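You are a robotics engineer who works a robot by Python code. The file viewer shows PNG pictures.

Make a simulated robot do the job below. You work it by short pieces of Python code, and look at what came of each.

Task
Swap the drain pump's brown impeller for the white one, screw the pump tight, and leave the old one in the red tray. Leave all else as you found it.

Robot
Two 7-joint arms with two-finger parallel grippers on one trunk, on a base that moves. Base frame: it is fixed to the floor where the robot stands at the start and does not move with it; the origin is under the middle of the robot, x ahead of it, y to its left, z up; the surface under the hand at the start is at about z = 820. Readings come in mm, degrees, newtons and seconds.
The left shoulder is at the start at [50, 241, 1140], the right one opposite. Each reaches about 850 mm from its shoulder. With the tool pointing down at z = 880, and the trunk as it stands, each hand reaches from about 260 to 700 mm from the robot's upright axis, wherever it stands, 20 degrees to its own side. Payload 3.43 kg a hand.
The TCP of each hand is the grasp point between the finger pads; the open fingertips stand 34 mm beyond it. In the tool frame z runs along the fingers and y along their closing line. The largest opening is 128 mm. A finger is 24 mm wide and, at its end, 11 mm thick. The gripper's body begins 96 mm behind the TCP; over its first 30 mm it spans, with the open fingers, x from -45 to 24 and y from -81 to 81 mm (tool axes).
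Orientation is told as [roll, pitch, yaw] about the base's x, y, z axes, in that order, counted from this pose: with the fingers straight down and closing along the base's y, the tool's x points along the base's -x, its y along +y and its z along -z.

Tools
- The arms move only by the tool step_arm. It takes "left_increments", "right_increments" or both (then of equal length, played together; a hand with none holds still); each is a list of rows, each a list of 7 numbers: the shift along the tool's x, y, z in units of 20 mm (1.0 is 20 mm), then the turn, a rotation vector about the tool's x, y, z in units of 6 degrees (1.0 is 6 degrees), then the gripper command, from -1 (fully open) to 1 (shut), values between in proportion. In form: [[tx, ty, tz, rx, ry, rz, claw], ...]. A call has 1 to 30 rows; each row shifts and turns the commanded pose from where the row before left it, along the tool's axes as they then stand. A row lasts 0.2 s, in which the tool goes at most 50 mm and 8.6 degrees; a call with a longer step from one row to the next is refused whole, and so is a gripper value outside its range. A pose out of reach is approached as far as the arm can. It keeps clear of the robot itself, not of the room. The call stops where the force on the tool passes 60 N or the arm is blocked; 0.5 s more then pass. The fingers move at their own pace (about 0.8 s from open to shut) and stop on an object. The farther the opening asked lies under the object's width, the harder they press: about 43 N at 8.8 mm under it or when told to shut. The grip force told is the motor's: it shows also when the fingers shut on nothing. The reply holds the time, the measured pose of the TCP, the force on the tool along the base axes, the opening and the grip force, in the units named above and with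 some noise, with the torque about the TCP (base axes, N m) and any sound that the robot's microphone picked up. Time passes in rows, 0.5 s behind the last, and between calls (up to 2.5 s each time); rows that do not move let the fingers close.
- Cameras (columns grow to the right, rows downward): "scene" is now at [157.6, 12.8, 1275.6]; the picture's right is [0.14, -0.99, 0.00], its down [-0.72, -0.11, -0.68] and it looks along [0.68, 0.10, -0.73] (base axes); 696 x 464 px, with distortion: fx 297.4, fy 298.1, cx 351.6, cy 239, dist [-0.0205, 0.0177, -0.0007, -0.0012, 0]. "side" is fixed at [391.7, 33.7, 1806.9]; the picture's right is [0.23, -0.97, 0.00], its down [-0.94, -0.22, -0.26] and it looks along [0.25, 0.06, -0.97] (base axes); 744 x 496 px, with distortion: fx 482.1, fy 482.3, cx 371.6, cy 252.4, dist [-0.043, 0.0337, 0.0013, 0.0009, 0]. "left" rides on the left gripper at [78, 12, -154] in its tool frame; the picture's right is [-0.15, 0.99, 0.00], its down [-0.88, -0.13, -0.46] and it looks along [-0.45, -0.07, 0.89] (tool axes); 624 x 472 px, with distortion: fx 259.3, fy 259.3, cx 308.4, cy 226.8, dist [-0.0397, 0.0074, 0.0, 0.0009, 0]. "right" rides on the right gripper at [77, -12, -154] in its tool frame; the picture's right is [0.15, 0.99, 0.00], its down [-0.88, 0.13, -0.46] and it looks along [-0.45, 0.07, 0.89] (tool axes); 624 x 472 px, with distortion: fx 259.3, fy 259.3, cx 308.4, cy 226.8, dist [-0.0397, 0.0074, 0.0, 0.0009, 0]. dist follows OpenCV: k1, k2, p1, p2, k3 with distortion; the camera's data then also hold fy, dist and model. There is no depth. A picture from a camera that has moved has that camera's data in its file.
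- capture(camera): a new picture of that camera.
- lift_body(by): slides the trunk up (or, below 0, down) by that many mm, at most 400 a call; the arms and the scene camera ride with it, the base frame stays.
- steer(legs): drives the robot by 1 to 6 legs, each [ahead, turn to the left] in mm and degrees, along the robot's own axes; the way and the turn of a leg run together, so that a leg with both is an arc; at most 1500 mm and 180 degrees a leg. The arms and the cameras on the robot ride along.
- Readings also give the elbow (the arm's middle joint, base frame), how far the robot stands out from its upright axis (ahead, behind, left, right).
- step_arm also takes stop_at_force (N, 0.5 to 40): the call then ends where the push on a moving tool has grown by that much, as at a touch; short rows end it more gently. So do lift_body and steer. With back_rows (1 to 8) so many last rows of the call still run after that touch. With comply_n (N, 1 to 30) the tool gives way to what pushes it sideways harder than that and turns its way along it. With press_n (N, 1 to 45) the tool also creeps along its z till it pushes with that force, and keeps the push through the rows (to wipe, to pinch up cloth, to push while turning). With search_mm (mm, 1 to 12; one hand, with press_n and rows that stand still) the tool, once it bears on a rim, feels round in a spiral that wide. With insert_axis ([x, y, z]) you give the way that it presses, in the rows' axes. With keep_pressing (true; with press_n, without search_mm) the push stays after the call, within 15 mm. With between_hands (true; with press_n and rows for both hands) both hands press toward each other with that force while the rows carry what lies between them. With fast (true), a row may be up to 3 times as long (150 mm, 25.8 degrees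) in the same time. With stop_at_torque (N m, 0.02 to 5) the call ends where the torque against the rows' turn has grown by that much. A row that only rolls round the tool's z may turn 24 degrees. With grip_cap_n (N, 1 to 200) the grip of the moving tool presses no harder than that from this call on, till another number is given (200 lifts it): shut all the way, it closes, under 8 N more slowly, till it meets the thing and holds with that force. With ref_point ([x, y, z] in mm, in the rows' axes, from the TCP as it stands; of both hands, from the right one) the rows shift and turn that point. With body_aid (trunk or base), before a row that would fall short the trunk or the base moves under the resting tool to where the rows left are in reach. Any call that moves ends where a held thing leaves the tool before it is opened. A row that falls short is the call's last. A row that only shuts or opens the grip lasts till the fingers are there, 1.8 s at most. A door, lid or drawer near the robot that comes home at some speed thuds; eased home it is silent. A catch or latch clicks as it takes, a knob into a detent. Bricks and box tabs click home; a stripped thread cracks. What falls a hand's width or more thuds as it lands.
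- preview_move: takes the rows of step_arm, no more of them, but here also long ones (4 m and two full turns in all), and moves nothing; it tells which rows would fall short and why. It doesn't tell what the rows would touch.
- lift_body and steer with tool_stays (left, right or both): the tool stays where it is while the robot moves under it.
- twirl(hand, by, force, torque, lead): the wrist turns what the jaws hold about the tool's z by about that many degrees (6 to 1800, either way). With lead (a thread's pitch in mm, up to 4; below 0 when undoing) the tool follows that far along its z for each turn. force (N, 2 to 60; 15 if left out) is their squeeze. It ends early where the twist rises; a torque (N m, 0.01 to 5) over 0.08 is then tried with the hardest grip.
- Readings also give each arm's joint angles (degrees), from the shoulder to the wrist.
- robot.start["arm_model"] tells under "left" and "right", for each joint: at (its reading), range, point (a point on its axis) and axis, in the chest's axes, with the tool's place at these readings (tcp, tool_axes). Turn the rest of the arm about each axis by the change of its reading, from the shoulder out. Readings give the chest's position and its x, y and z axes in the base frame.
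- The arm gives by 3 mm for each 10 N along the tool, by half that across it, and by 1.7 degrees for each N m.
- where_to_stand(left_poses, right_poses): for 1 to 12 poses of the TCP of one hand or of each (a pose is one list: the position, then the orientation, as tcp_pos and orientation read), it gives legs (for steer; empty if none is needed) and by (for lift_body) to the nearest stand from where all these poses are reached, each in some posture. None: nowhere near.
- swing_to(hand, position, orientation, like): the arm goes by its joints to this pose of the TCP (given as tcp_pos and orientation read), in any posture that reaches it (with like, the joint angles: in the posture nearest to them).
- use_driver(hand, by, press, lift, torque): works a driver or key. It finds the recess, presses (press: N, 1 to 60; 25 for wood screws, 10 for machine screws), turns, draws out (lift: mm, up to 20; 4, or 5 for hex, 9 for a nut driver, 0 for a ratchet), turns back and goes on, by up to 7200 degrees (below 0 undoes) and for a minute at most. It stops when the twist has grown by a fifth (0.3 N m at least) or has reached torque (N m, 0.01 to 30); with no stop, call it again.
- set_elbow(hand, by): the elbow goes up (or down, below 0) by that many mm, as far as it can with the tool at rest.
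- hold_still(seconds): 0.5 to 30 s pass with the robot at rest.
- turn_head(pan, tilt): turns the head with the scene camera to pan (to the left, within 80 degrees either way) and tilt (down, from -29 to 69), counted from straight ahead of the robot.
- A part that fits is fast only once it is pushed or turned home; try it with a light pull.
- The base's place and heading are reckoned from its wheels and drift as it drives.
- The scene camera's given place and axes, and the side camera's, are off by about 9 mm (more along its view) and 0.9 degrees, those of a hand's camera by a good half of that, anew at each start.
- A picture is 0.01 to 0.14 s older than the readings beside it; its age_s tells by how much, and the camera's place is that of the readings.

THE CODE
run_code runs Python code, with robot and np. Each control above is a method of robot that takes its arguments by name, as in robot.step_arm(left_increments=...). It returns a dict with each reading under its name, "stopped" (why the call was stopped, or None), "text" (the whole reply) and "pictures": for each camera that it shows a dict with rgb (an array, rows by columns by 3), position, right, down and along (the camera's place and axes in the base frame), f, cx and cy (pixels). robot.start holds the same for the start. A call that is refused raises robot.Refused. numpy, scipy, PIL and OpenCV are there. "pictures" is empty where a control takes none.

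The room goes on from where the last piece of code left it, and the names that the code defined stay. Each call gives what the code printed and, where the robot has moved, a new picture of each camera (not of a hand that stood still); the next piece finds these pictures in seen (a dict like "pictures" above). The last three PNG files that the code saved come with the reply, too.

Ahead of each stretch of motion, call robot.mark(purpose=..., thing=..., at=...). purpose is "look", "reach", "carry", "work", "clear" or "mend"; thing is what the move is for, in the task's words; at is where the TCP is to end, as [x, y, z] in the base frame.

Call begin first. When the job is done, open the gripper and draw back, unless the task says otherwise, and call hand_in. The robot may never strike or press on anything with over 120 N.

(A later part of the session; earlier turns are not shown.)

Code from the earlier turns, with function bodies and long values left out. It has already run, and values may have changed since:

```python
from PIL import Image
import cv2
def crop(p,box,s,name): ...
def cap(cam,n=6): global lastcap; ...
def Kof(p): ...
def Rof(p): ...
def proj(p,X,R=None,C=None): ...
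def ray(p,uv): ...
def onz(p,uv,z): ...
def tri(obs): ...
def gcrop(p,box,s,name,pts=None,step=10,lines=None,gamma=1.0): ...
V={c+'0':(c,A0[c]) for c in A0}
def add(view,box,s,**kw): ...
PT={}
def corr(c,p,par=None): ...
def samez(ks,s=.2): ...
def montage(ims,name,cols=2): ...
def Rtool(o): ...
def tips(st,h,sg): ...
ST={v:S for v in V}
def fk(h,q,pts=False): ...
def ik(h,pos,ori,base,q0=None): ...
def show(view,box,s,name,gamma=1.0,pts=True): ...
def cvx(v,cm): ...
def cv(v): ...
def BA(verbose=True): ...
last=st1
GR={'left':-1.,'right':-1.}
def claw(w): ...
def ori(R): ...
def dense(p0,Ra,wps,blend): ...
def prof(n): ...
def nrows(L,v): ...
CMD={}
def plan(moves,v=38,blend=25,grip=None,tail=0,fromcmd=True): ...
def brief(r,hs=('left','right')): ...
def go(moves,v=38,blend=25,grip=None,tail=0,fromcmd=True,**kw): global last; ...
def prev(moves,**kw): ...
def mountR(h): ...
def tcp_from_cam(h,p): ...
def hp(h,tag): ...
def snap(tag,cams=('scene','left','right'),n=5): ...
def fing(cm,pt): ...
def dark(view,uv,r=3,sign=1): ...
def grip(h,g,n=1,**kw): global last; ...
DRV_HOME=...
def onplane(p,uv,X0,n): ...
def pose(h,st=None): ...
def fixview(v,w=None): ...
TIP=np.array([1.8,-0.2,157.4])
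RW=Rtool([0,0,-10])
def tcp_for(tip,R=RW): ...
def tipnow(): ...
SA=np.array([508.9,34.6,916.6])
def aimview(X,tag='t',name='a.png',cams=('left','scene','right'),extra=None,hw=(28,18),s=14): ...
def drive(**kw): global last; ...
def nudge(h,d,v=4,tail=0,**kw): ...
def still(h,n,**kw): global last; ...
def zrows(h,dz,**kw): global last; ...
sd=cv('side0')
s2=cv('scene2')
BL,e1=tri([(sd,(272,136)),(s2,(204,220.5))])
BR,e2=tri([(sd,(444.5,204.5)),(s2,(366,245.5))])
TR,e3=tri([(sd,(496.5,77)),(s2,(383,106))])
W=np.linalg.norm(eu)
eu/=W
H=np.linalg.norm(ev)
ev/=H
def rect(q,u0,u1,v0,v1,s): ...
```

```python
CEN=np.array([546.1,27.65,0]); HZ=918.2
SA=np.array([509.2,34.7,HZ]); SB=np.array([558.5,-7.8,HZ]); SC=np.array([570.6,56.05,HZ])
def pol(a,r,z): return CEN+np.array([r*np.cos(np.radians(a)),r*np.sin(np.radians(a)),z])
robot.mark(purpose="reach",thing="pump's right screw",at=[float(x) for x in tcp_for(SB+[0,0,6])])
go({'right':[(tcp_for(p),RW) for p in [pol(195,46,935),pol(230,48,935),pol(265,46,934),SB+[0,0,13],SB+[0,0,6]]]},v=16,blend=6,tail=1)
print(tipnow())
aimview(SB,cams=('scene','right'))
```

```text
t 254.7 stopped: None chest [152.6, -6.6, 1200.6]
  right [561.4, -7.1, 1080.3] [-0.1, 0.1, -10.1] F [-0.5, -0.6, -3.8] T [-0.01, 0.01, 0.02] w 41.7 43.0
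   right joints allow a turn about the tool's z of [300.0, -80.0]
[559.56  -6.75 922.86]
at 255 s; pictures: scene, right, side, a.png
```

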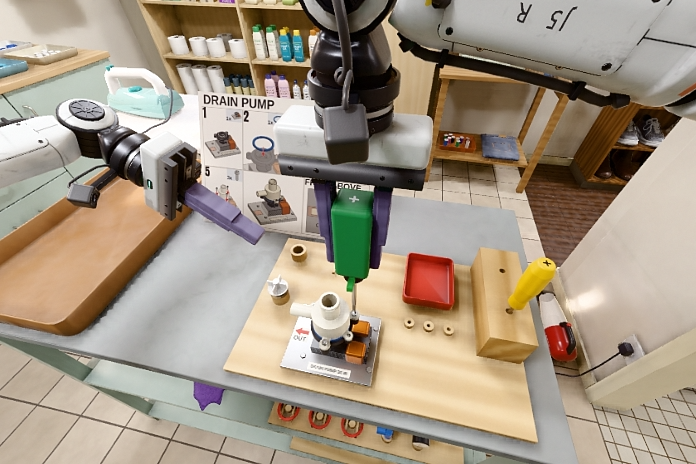

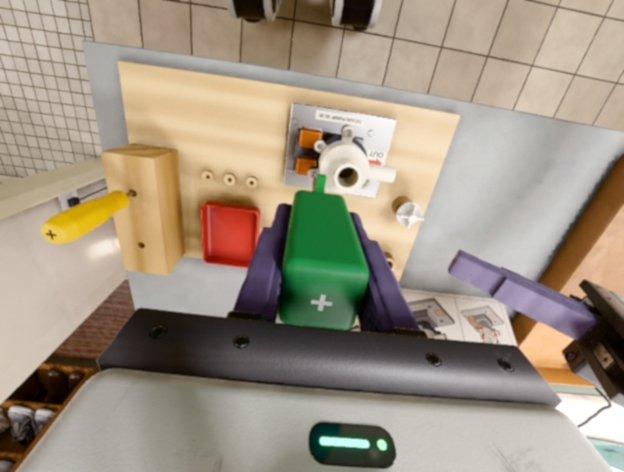

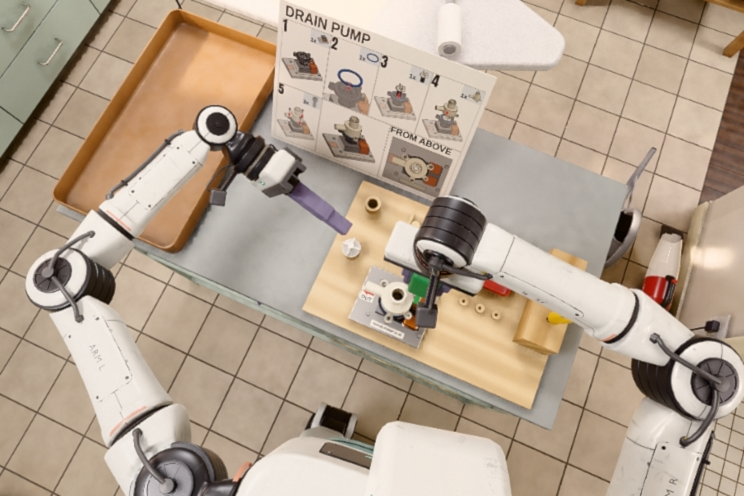

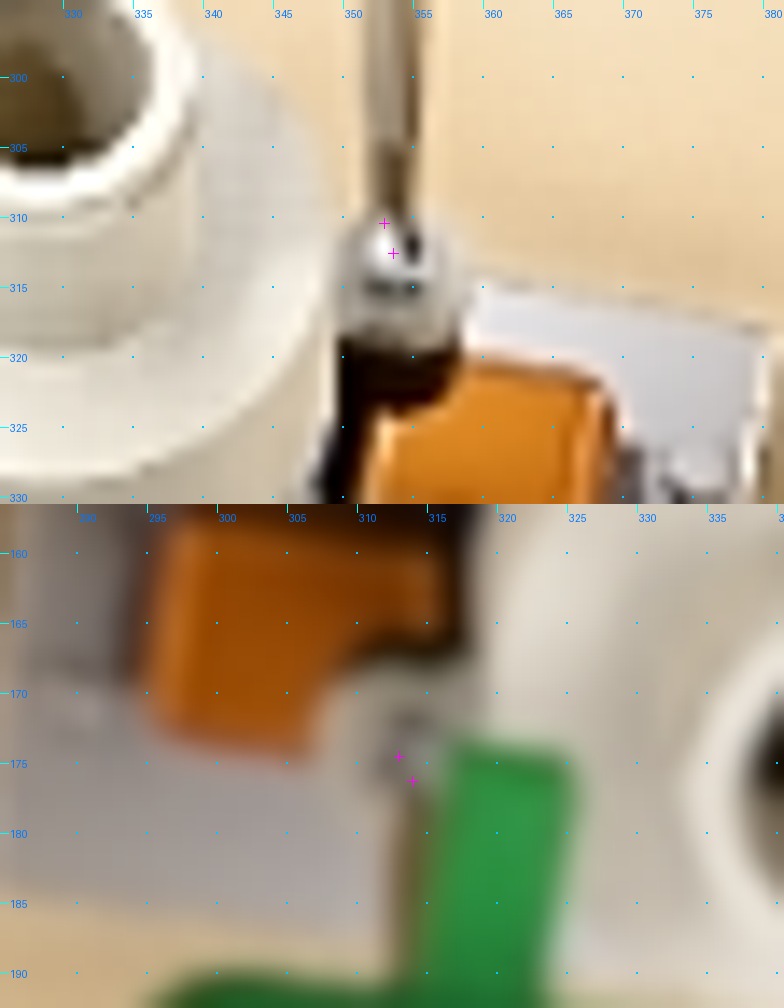

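```python
V['right10']=V['rightt']; ST['right10']=ST['rightt']
robot.mark(purpose="work",thing="undo the pump's right screw",at=[float(x) for x in tcp_for(SB+[0,0,3])])
r=drive(by=-7200,press=18,lift=4)
aimview(SB,cams=('scene','right'))
```

```text
t 337.3 stopped: it comes no further out chest [152.7, -6.7, 1200.6]
  right [560.8, -7.7, 1076.9] [-0.2, -0.2, -10.1] F [0.5, -1.2, -3.5] T [-0.02, 0.0, 0.0] w 41.7 42.8
   turned 0.0
tip [560.12  -7.98 919.49]
at 337 s; pictures: scene, side, a.png
```

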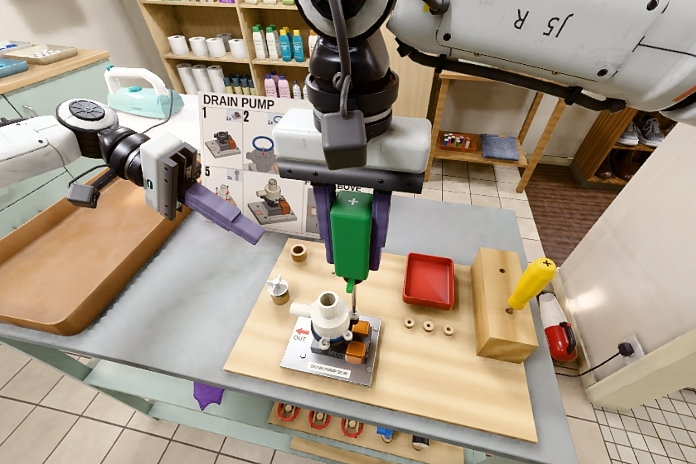

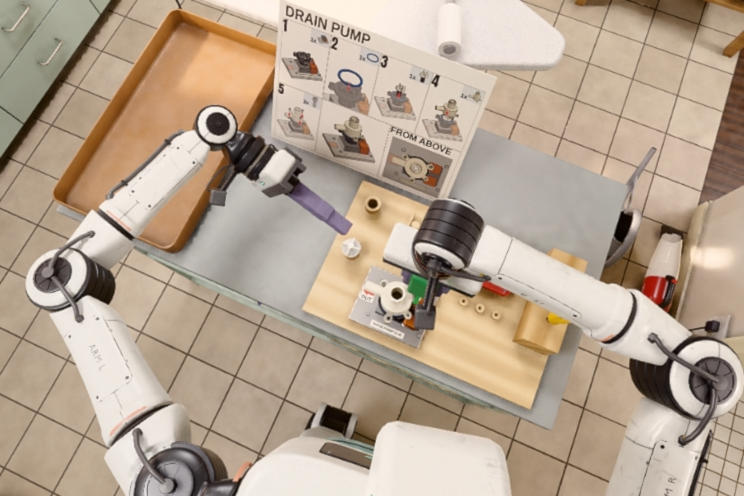

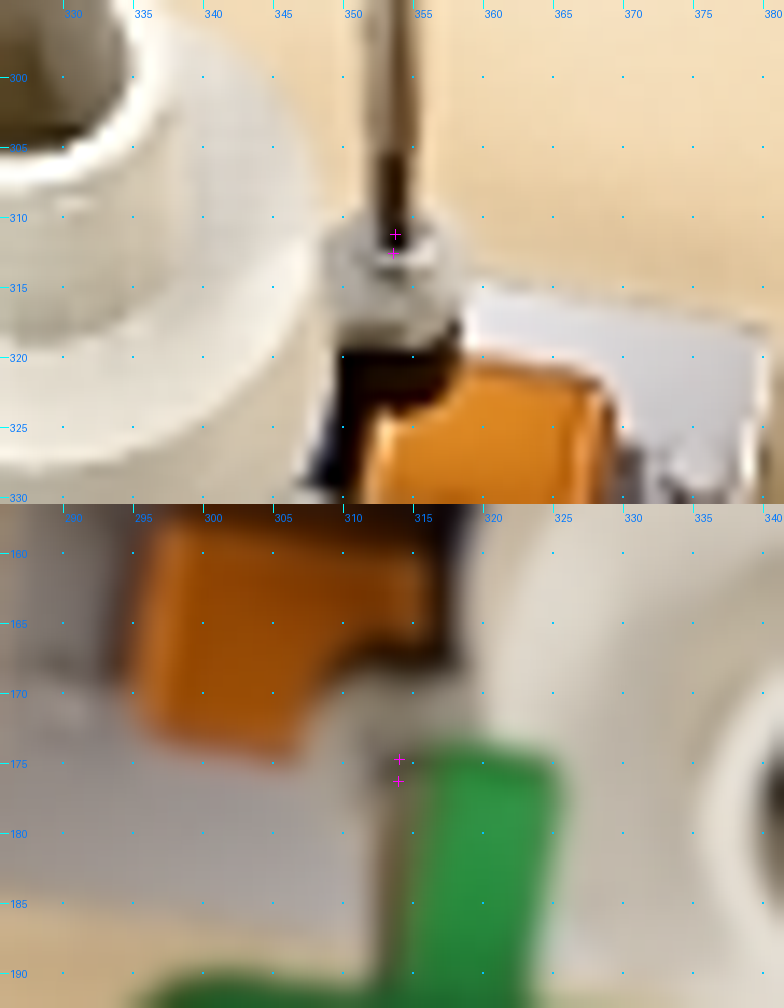

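```python
robot.mark(purpose="clear",thing="bit from the right screw",at=[float(x) for x in tcp_for(SB+[0,0,16])])
zrows('right',[-1,-1.5,-2,-2,-2.5,-2.5,-2,-1.5]); print(tipnow())
aimview(SB+[0,0,5])
```

```text
t 339.2 stopped: None chest [152.7, -6.7, 1200.6]
  right [560.4, -7.1, 1094.1] [-0.2, -0.2, -10.1] F [-0.1, 0.5, -3.8] T [0.0, 0.0, 0.01] w 41.7 43.1
   right joints allow a turn about the tool's z of [300.0, -80.0]
[559.37  -7.45 936.69]
at 339 s; pictures: scene, right, side, a.png
```

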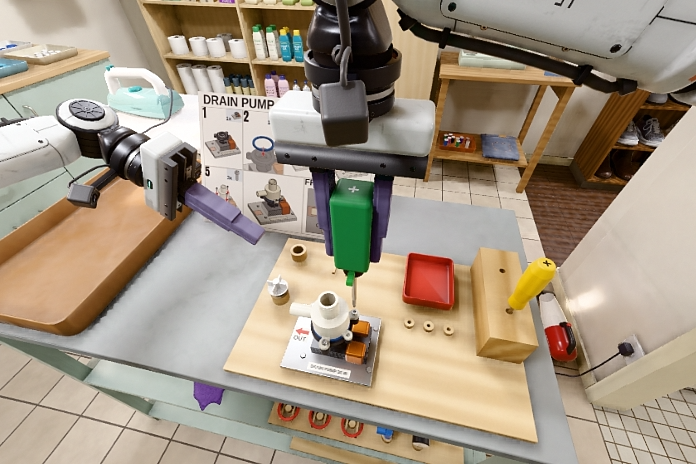

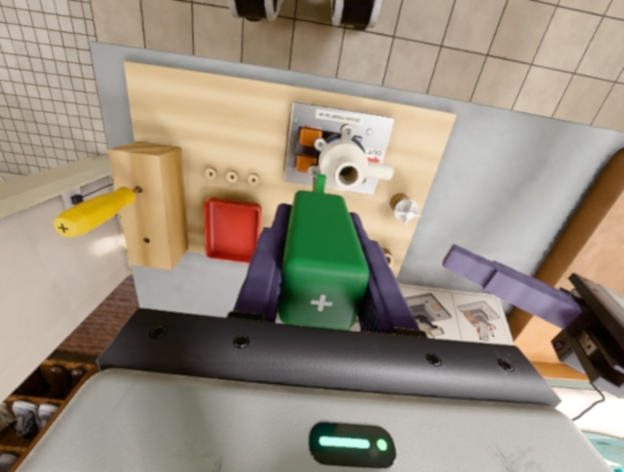

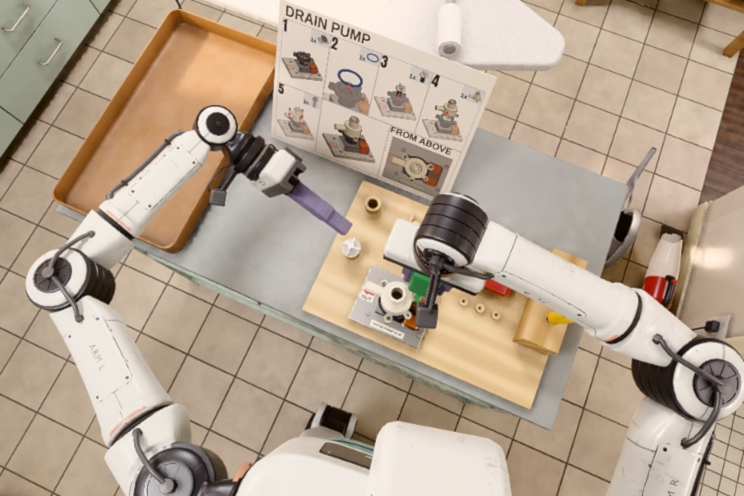

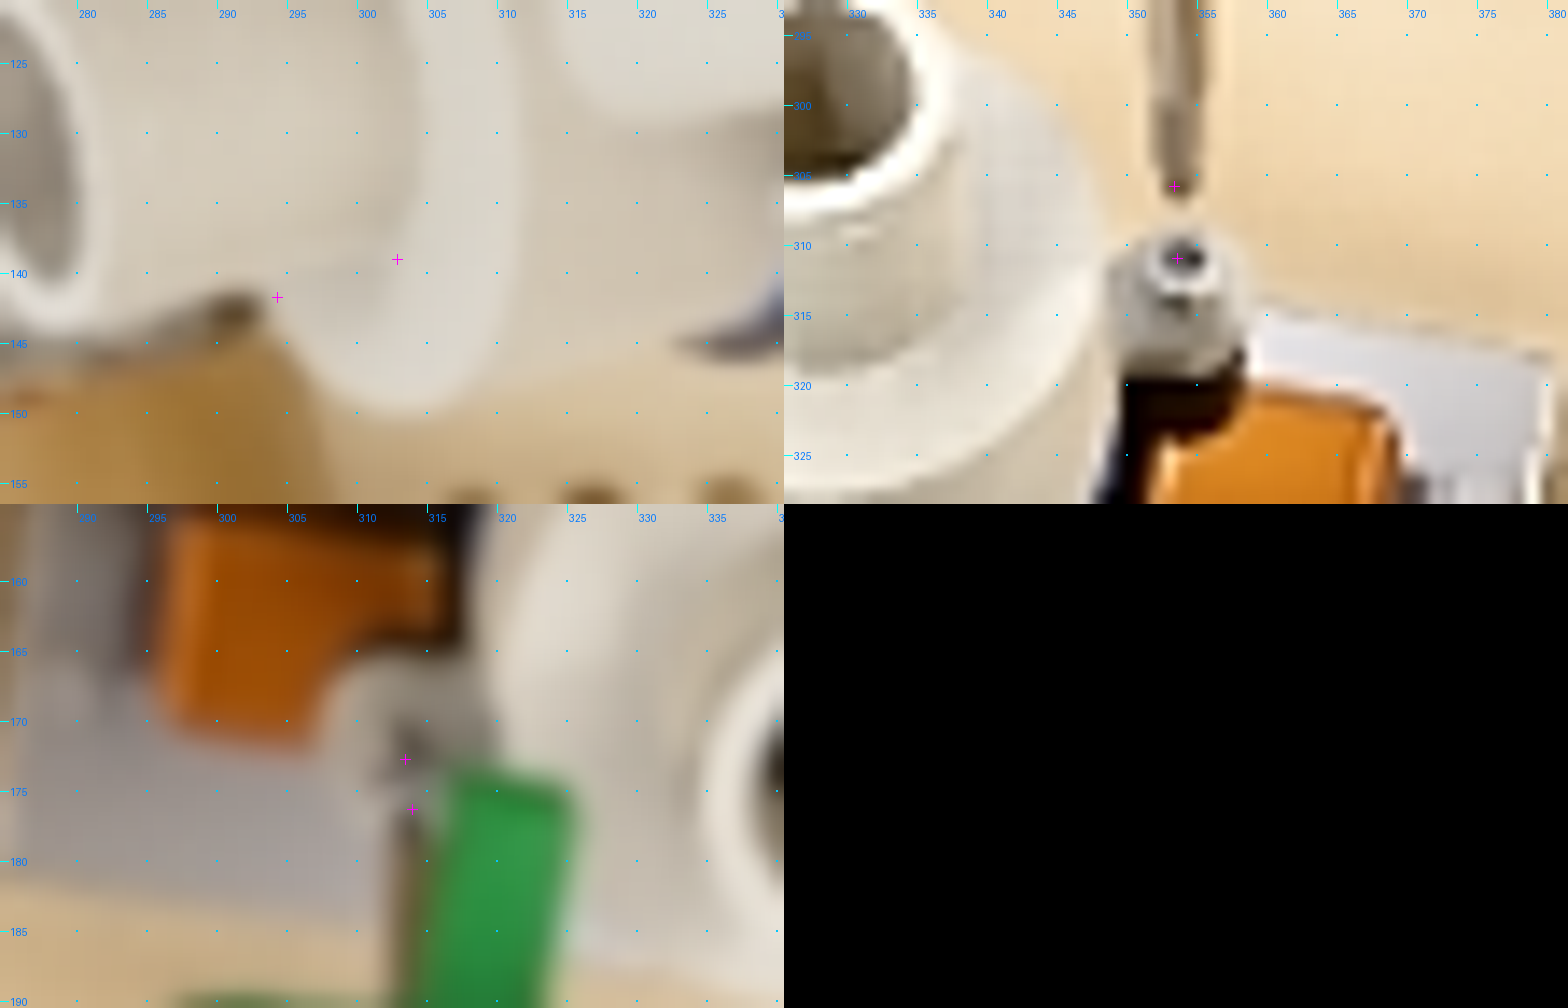

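```python
SB=np.array([559.3,-7.8,HZ]); SC=np.array([571.0,56.0,HZ])
robot.mark(purpose="reach",thing="pump's rear screw",at=[float(x) for x in tcp_for(SC+[0,0,6])])
go({'right':[(tcp_for(p),RW) for p in [pol(315,46,937),pol(350,48,937),pol(25,46,935),SC+[0,0,14],SC+[0,0,7]]]},v=16,blend=6,tail=1)
print(tipnow())
aimview(SC)
```

```text
t 341.2 stopped: None chest [152.8, -6.7, 1200.6]
  right [572.7, 55.3, 1081.6] [0.1, -0.1, -10.0] F [-0.7, 0.4, -3.4] T [-0.01, -0.02, -0.02] w 41.7 42.9
   right joints allow a turn about the tool's z of [280.0, -70.0]
[571.27  55.9  923.72]
at 341 s; pictures: scene, right, side, a.png
```

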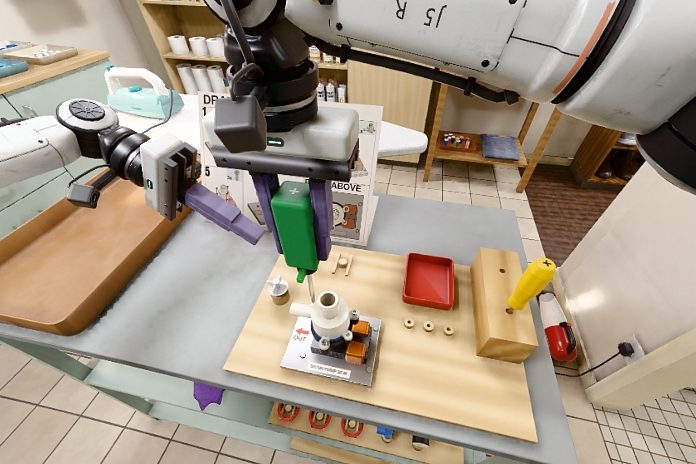

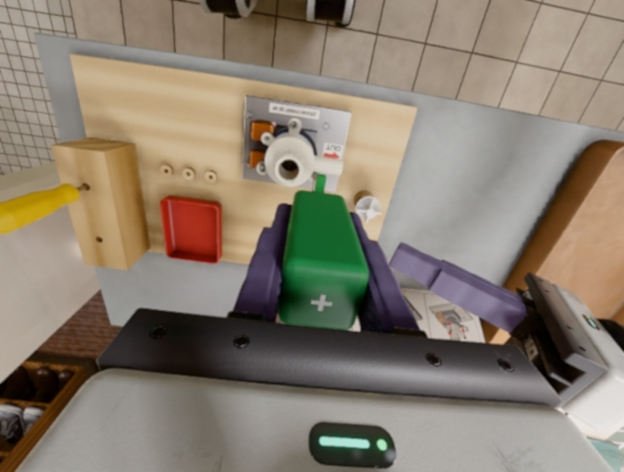

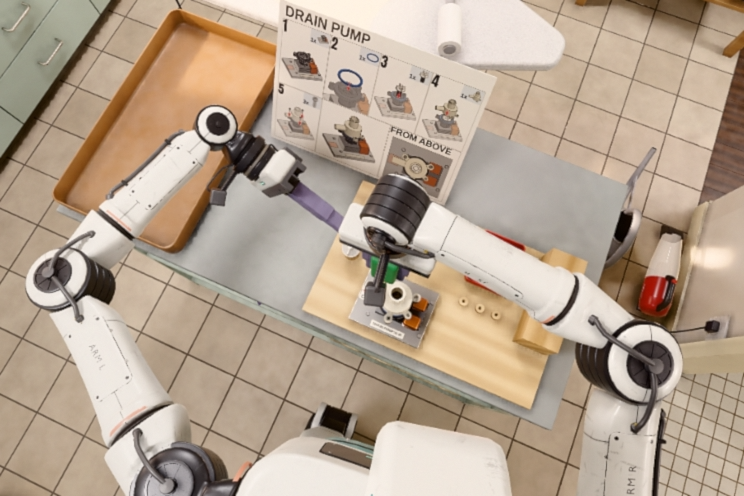

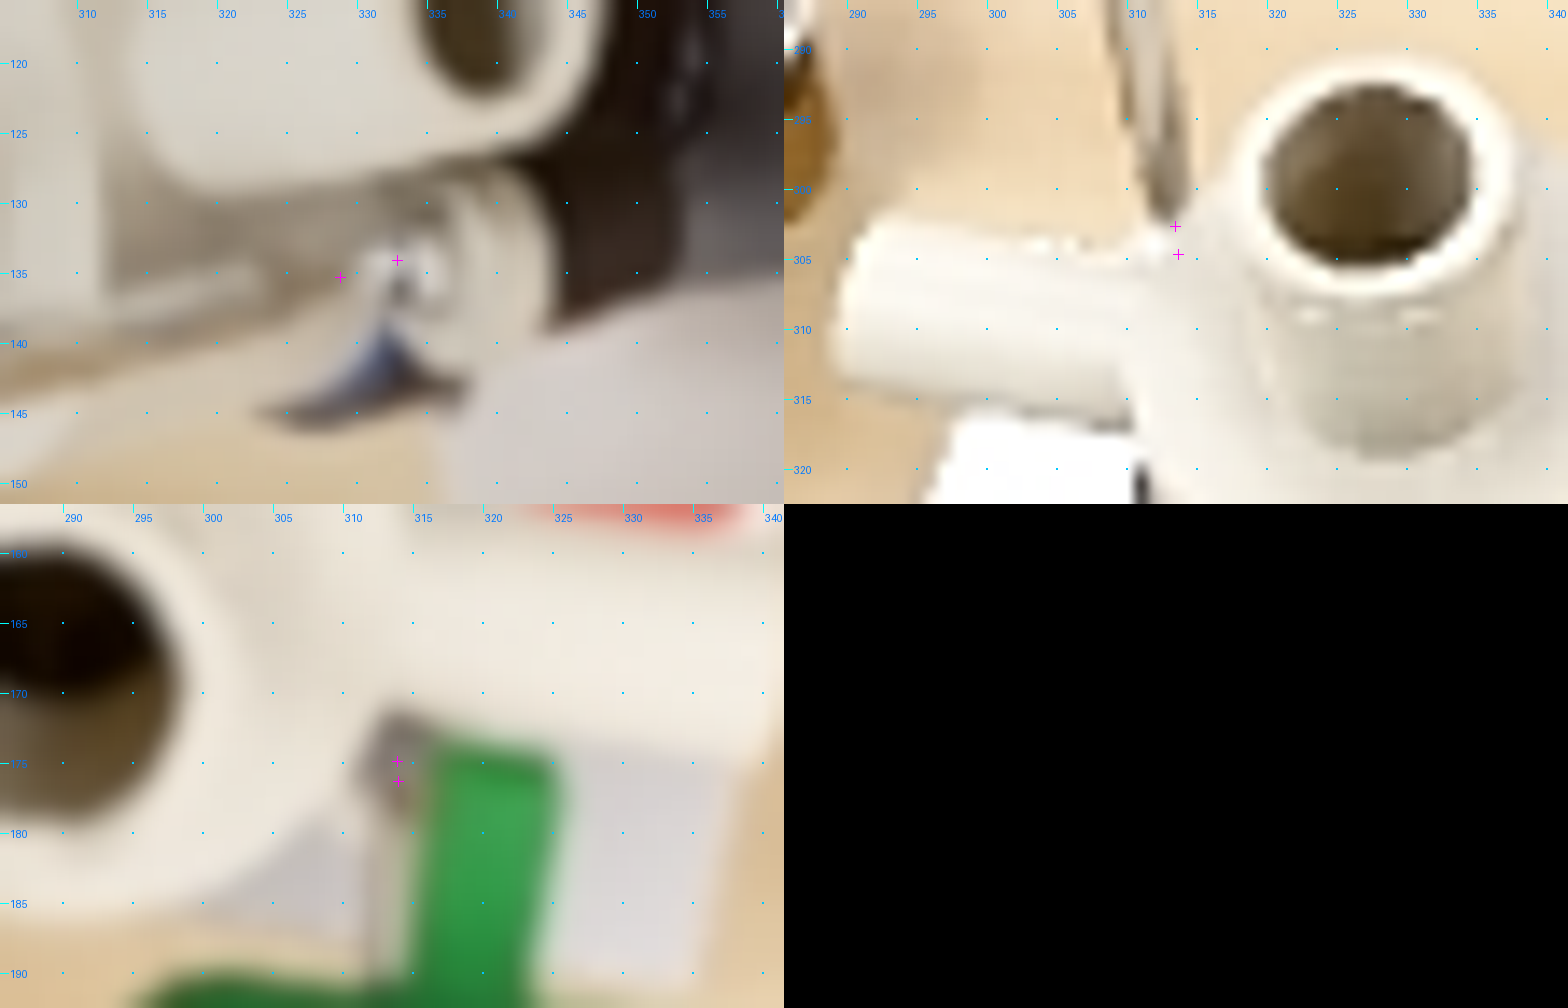

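```python
V['left11']=V['leftt']; ST['left11']=ST['leftt']
robot.mark(purpose="work",thing="undo the pump's rear screw",at=[float(x) for x in tcp_for(SC+[0,0,3])])
r=drive(by=-7200,press=15,lift=10)
aimview(SC)
```

```text
t 420.4 stopped: it comes no further out chest [152.7, -6.6, 1200.6]
  right [569.7, 57.1, 1079.5] [-0.2, -0.7, -10.2] F [-0.2, 0.2, -3.1] T [0.0, -0.01, 0.0] w 41.7 43.2
   turned 0.0
tip [570.03  56.55 922.09]
at 420 s; pictures: scene, side, a.png
```

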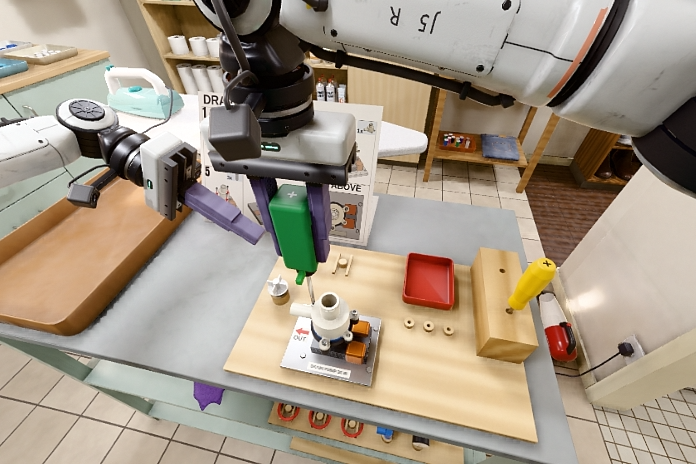

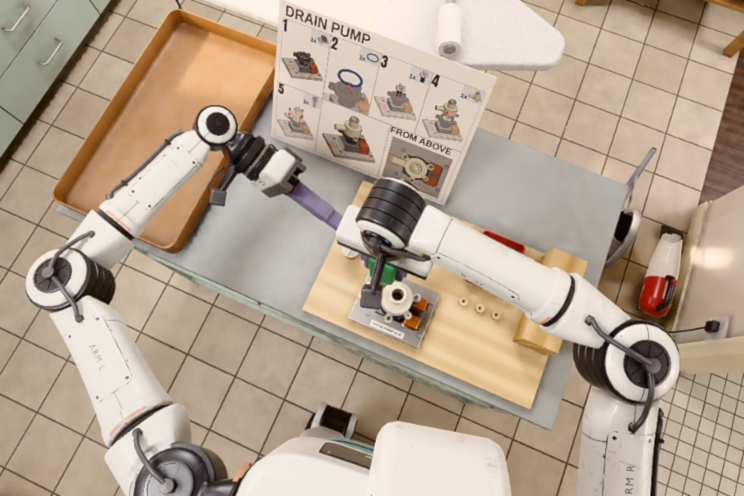

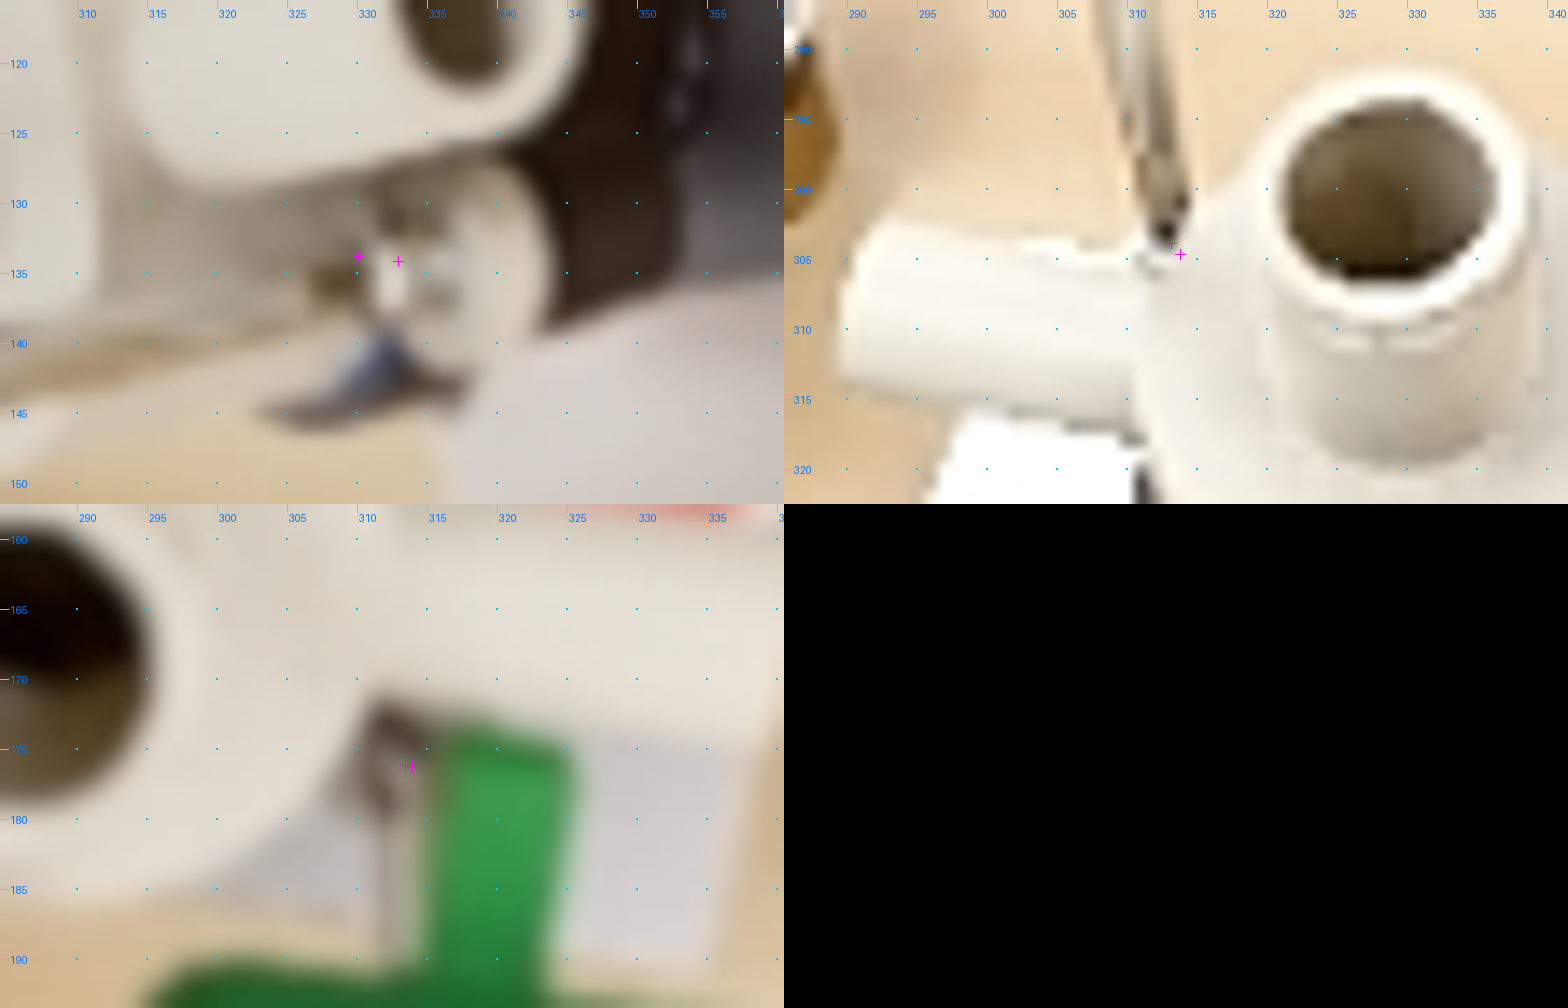

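```python
robot.mark(purpose="clear",thing="bit from the rear screw",at=[float(x) for x in tcp_for(SC+[0,0,20])])
zrows('right',[-1.5,-3,-4,-4,-3,-1.5]); print(tipnow())
aimview(SC+[0,0,5],cams=('left',),hw=(45,60),s=9)
print(DRV_HOME[0]+DRV_HOME[1]@TIP)
for v in ['scene9','right9','right10','right4']:
    uv=dark(v,proj(cv(v),PT['ghole'])[0],4); print(v,onz(cv(v),uv,902.6))
```

```text
t 421.9 stopped: None chest [152.7, -6.7, 1200.6]
  right [570.9, 58.4, 1095.1] [-0.2, -0.7, -10.2] F [-0.6, -0.1, -3.2] T [0.0, 0.02, 0.01] w 41.7 42.7
   right joints allow a turn about the tool's z of [280.0, -70.0]
[570.6   58.35 937.79]
[ 660.38 -275.03  839.12]
scene9 [ 659.76 -275.37  902.6 ]
right9 [ 661.69 -272.94  902.6 ]
right10 [ 661.03 -272.45  902.6 ]
right4 [ 660.28 -273.86  902.6 ]
at 422 s; pictures: scene, right, side, a.png
```

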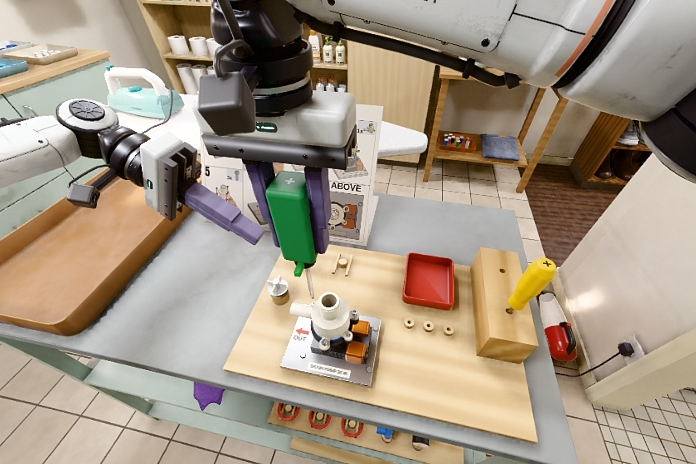

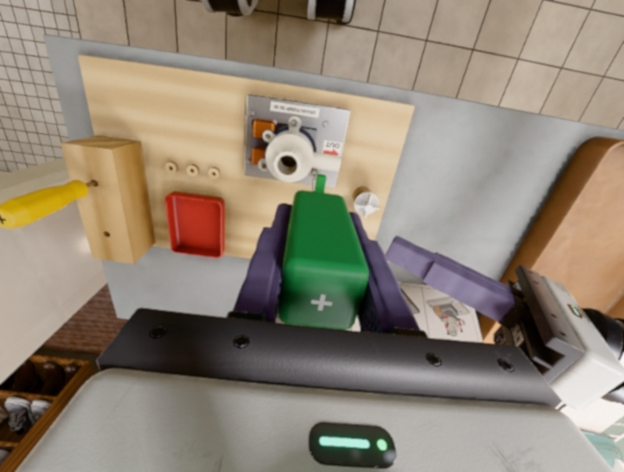

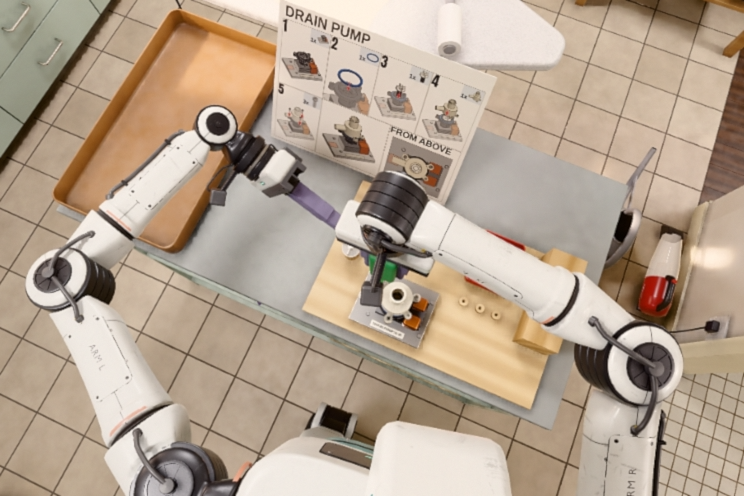

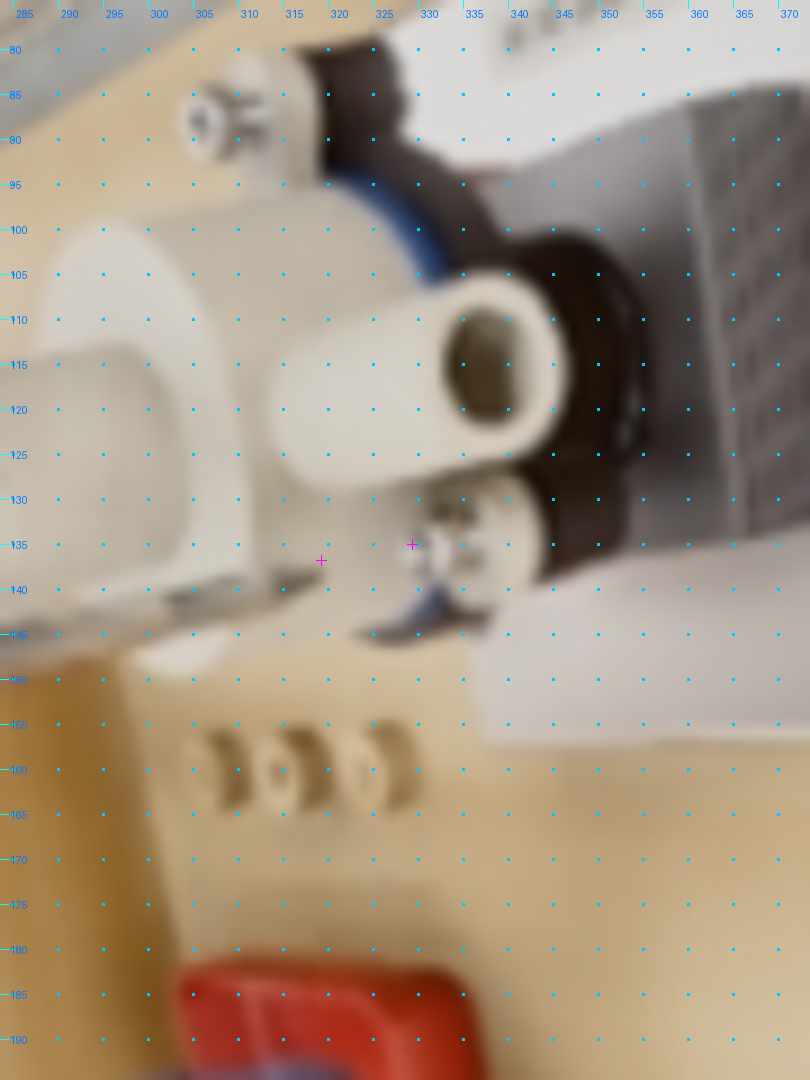

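```python
RH=Rtool([0,0,-101]); HOLE=np.array([660.5,-275.2,902.6])
robot.mark(purpose="carry",thing="electric screwdriver to its stand",at=[float(x) for x in DRV_HOME[0]])
Rm=Rtool([0,0,-14]); Rn=Rtool([0,0,-70])
go({'right':[(tcp_for([605,62,948],Rm),Rm),(tcp_for([650,-150,945],Rn),Rn),(tcp_for(HOLE+[0,0,28],RH),RH),(tcp_for(HOLE+[0,0,6],RH),RH)]},v=32,blend=14,tail=1)
print(tipnow())
aimview(HOLE,cams=('scene','right'))
```

```text
t 426.3 stopped: None chest [152.7, -6.8, 1200.6]
  right [659.8, -277.8, 1066.1] [-0.1, 0.0, -101.2] F [-0.2, -0.3, -3.6] T [-0.03, -0.01, -0.04] w 41.7 43.3
   right joints allow a turn about the tool's z of [210.0, -130.0]
[ 659.83 -276.2   908.7 ]
at 426 s; pictures: scene, right, side, a.png
```

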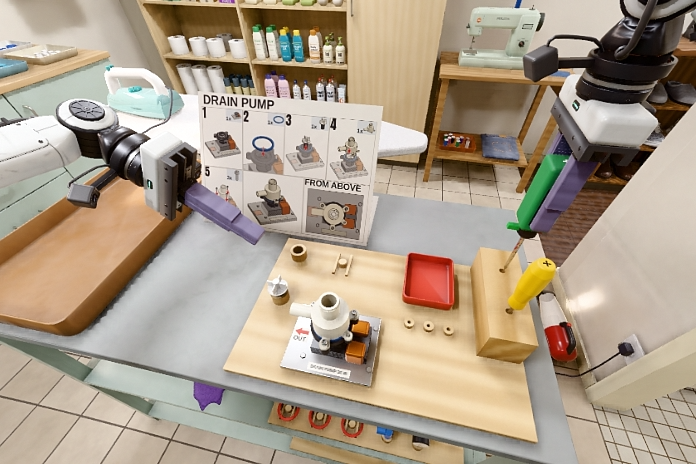

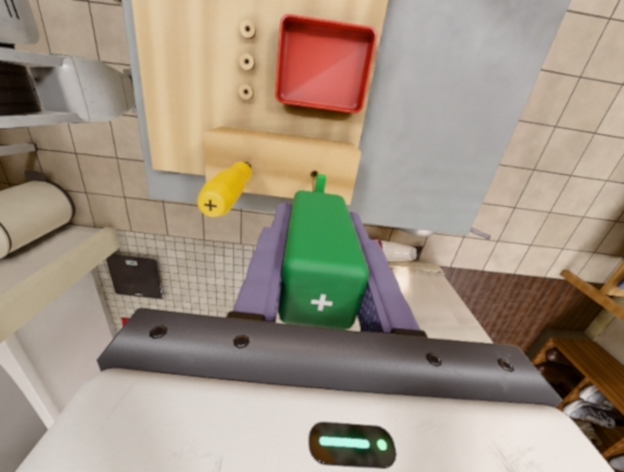

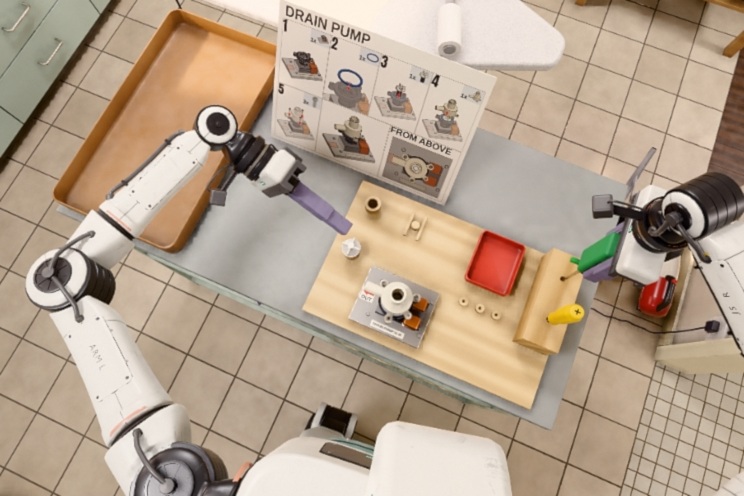

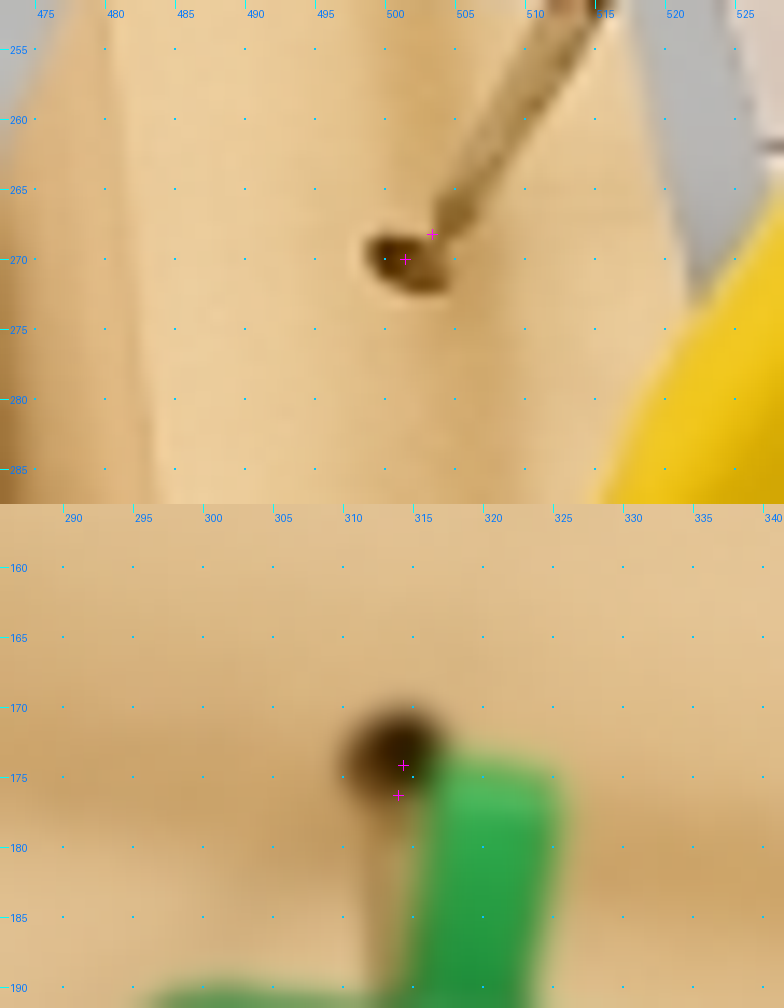

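```python
p,R=CMD['right']
go({'right':[(p+[0.2,0.9,-6],R),(p+[0.2,0.9,-70.6],R)]},v=5,blend=2,stop_at_force=5)
print(tipnow())
snap('12',('scene','left'))
a=show('scene12',(280,280,385,365),9,None); b=show('left12',(260,70,365,155),9,None); montage([a,b],'a.png',1)
```

```text
t 429.9 stopped: None chest [152.4, -6.9, 1201.3]
  right [661.0, -276.6, 997.1] [-0.2, 0.3, -101.1] F [0.1, 0.9, -2.6] T [0.11, -0.08, 0.0] w 41.7 42.8
   right joints allow a turn about the tool's z of [210.0, -130.0]
[ 660.8  -274.59  839.7 ]
at 430 s; pictures: scene, right, side, a.png
```

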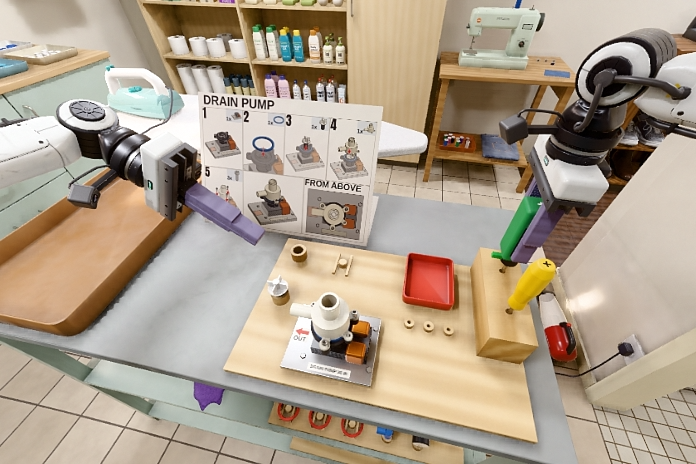

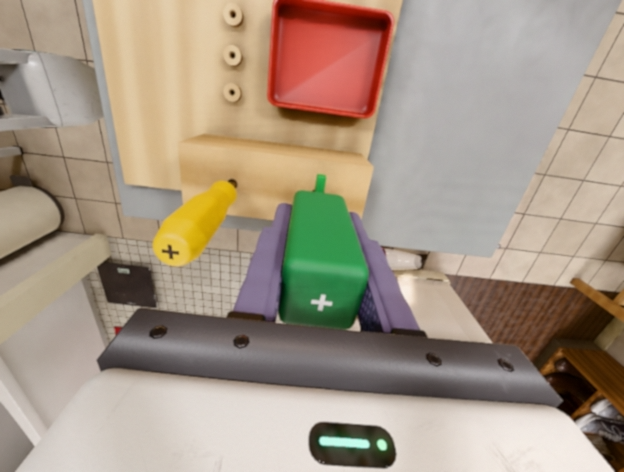

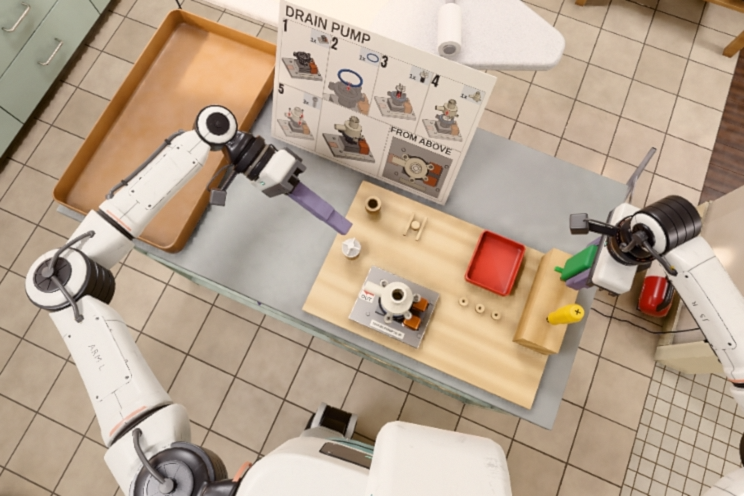

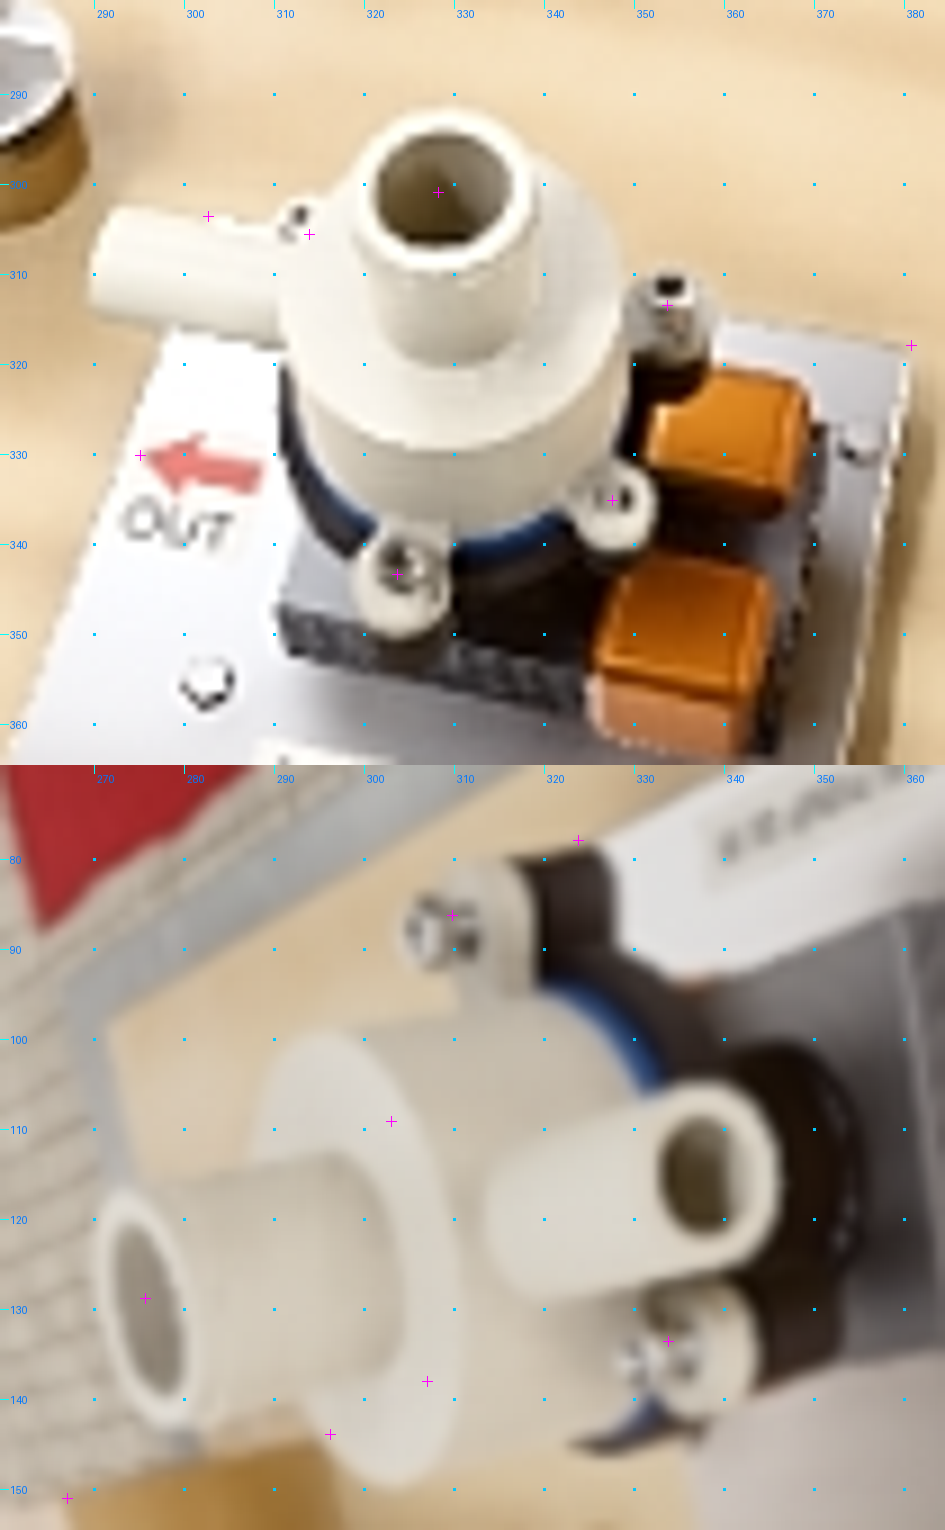

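```python
for z in (940,945,950): print(z,proj(cv('left12'),[546.3,27.5,z]))
robot.mark(purpose="clear",thing="electric screwdriver",at=[660.7,-277,1110])
grip('right',claw(58))
p,R=pose('right'); CMD['right']=(p-[0,0,1],R)
INL=np.array([546.6,27.4,985])
robot.mark(purpose="reach",thing="pump housing",at=[float(x) for x in INL])
go({'right':[([660.8,-277,1112],[0,0,-101]),([625,-190,1112],[0,0,-75]),(INL+[0,0,52],RW),(INL,RW)]},v=36,blend=14,tail=1)
p,R=pose('right'); print(p,ori(R))
snap('13')
show('right13',(200,90,440,270),5,'a.png')
```

```text
940 [[299.55 123.87]]
945 [[295.84 124.67]]
950 [[292.09 125.47]]
t 430.8 stopped: None chest [152.1, -7.0, 1201.3]
  right [658.9, -278.8, 997.5] [0.1, -0.2, -101.2] F [1.1, 0.3, 0.5] T [-0.05, 0.02, 0.0] w 58.0 0.0
   left_mean force [-0.12, -0.06, -0.14]
   right_mean force [-0.29, 0.54, -0.72]
   right joints allow a turn about the tool's z of [210.0, -130.0]
t 435.2 stopped: None chest [152.1, -6.8, 1200.0]
  right [546.6, 28.8, 984.7] [0.2, 0.1, -10.1] F [0.5, -0.5, -0.7] T [0.0, -0.01, 0.0] w 58.0 0.1
   right joints allow a turn about the tool's z of [260.0, -80.0]
[546.6  28.8 984.7] [ 0.19  0.13 -9.9 ]
at 435 s; pictures: scene, right, side, a.png
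```

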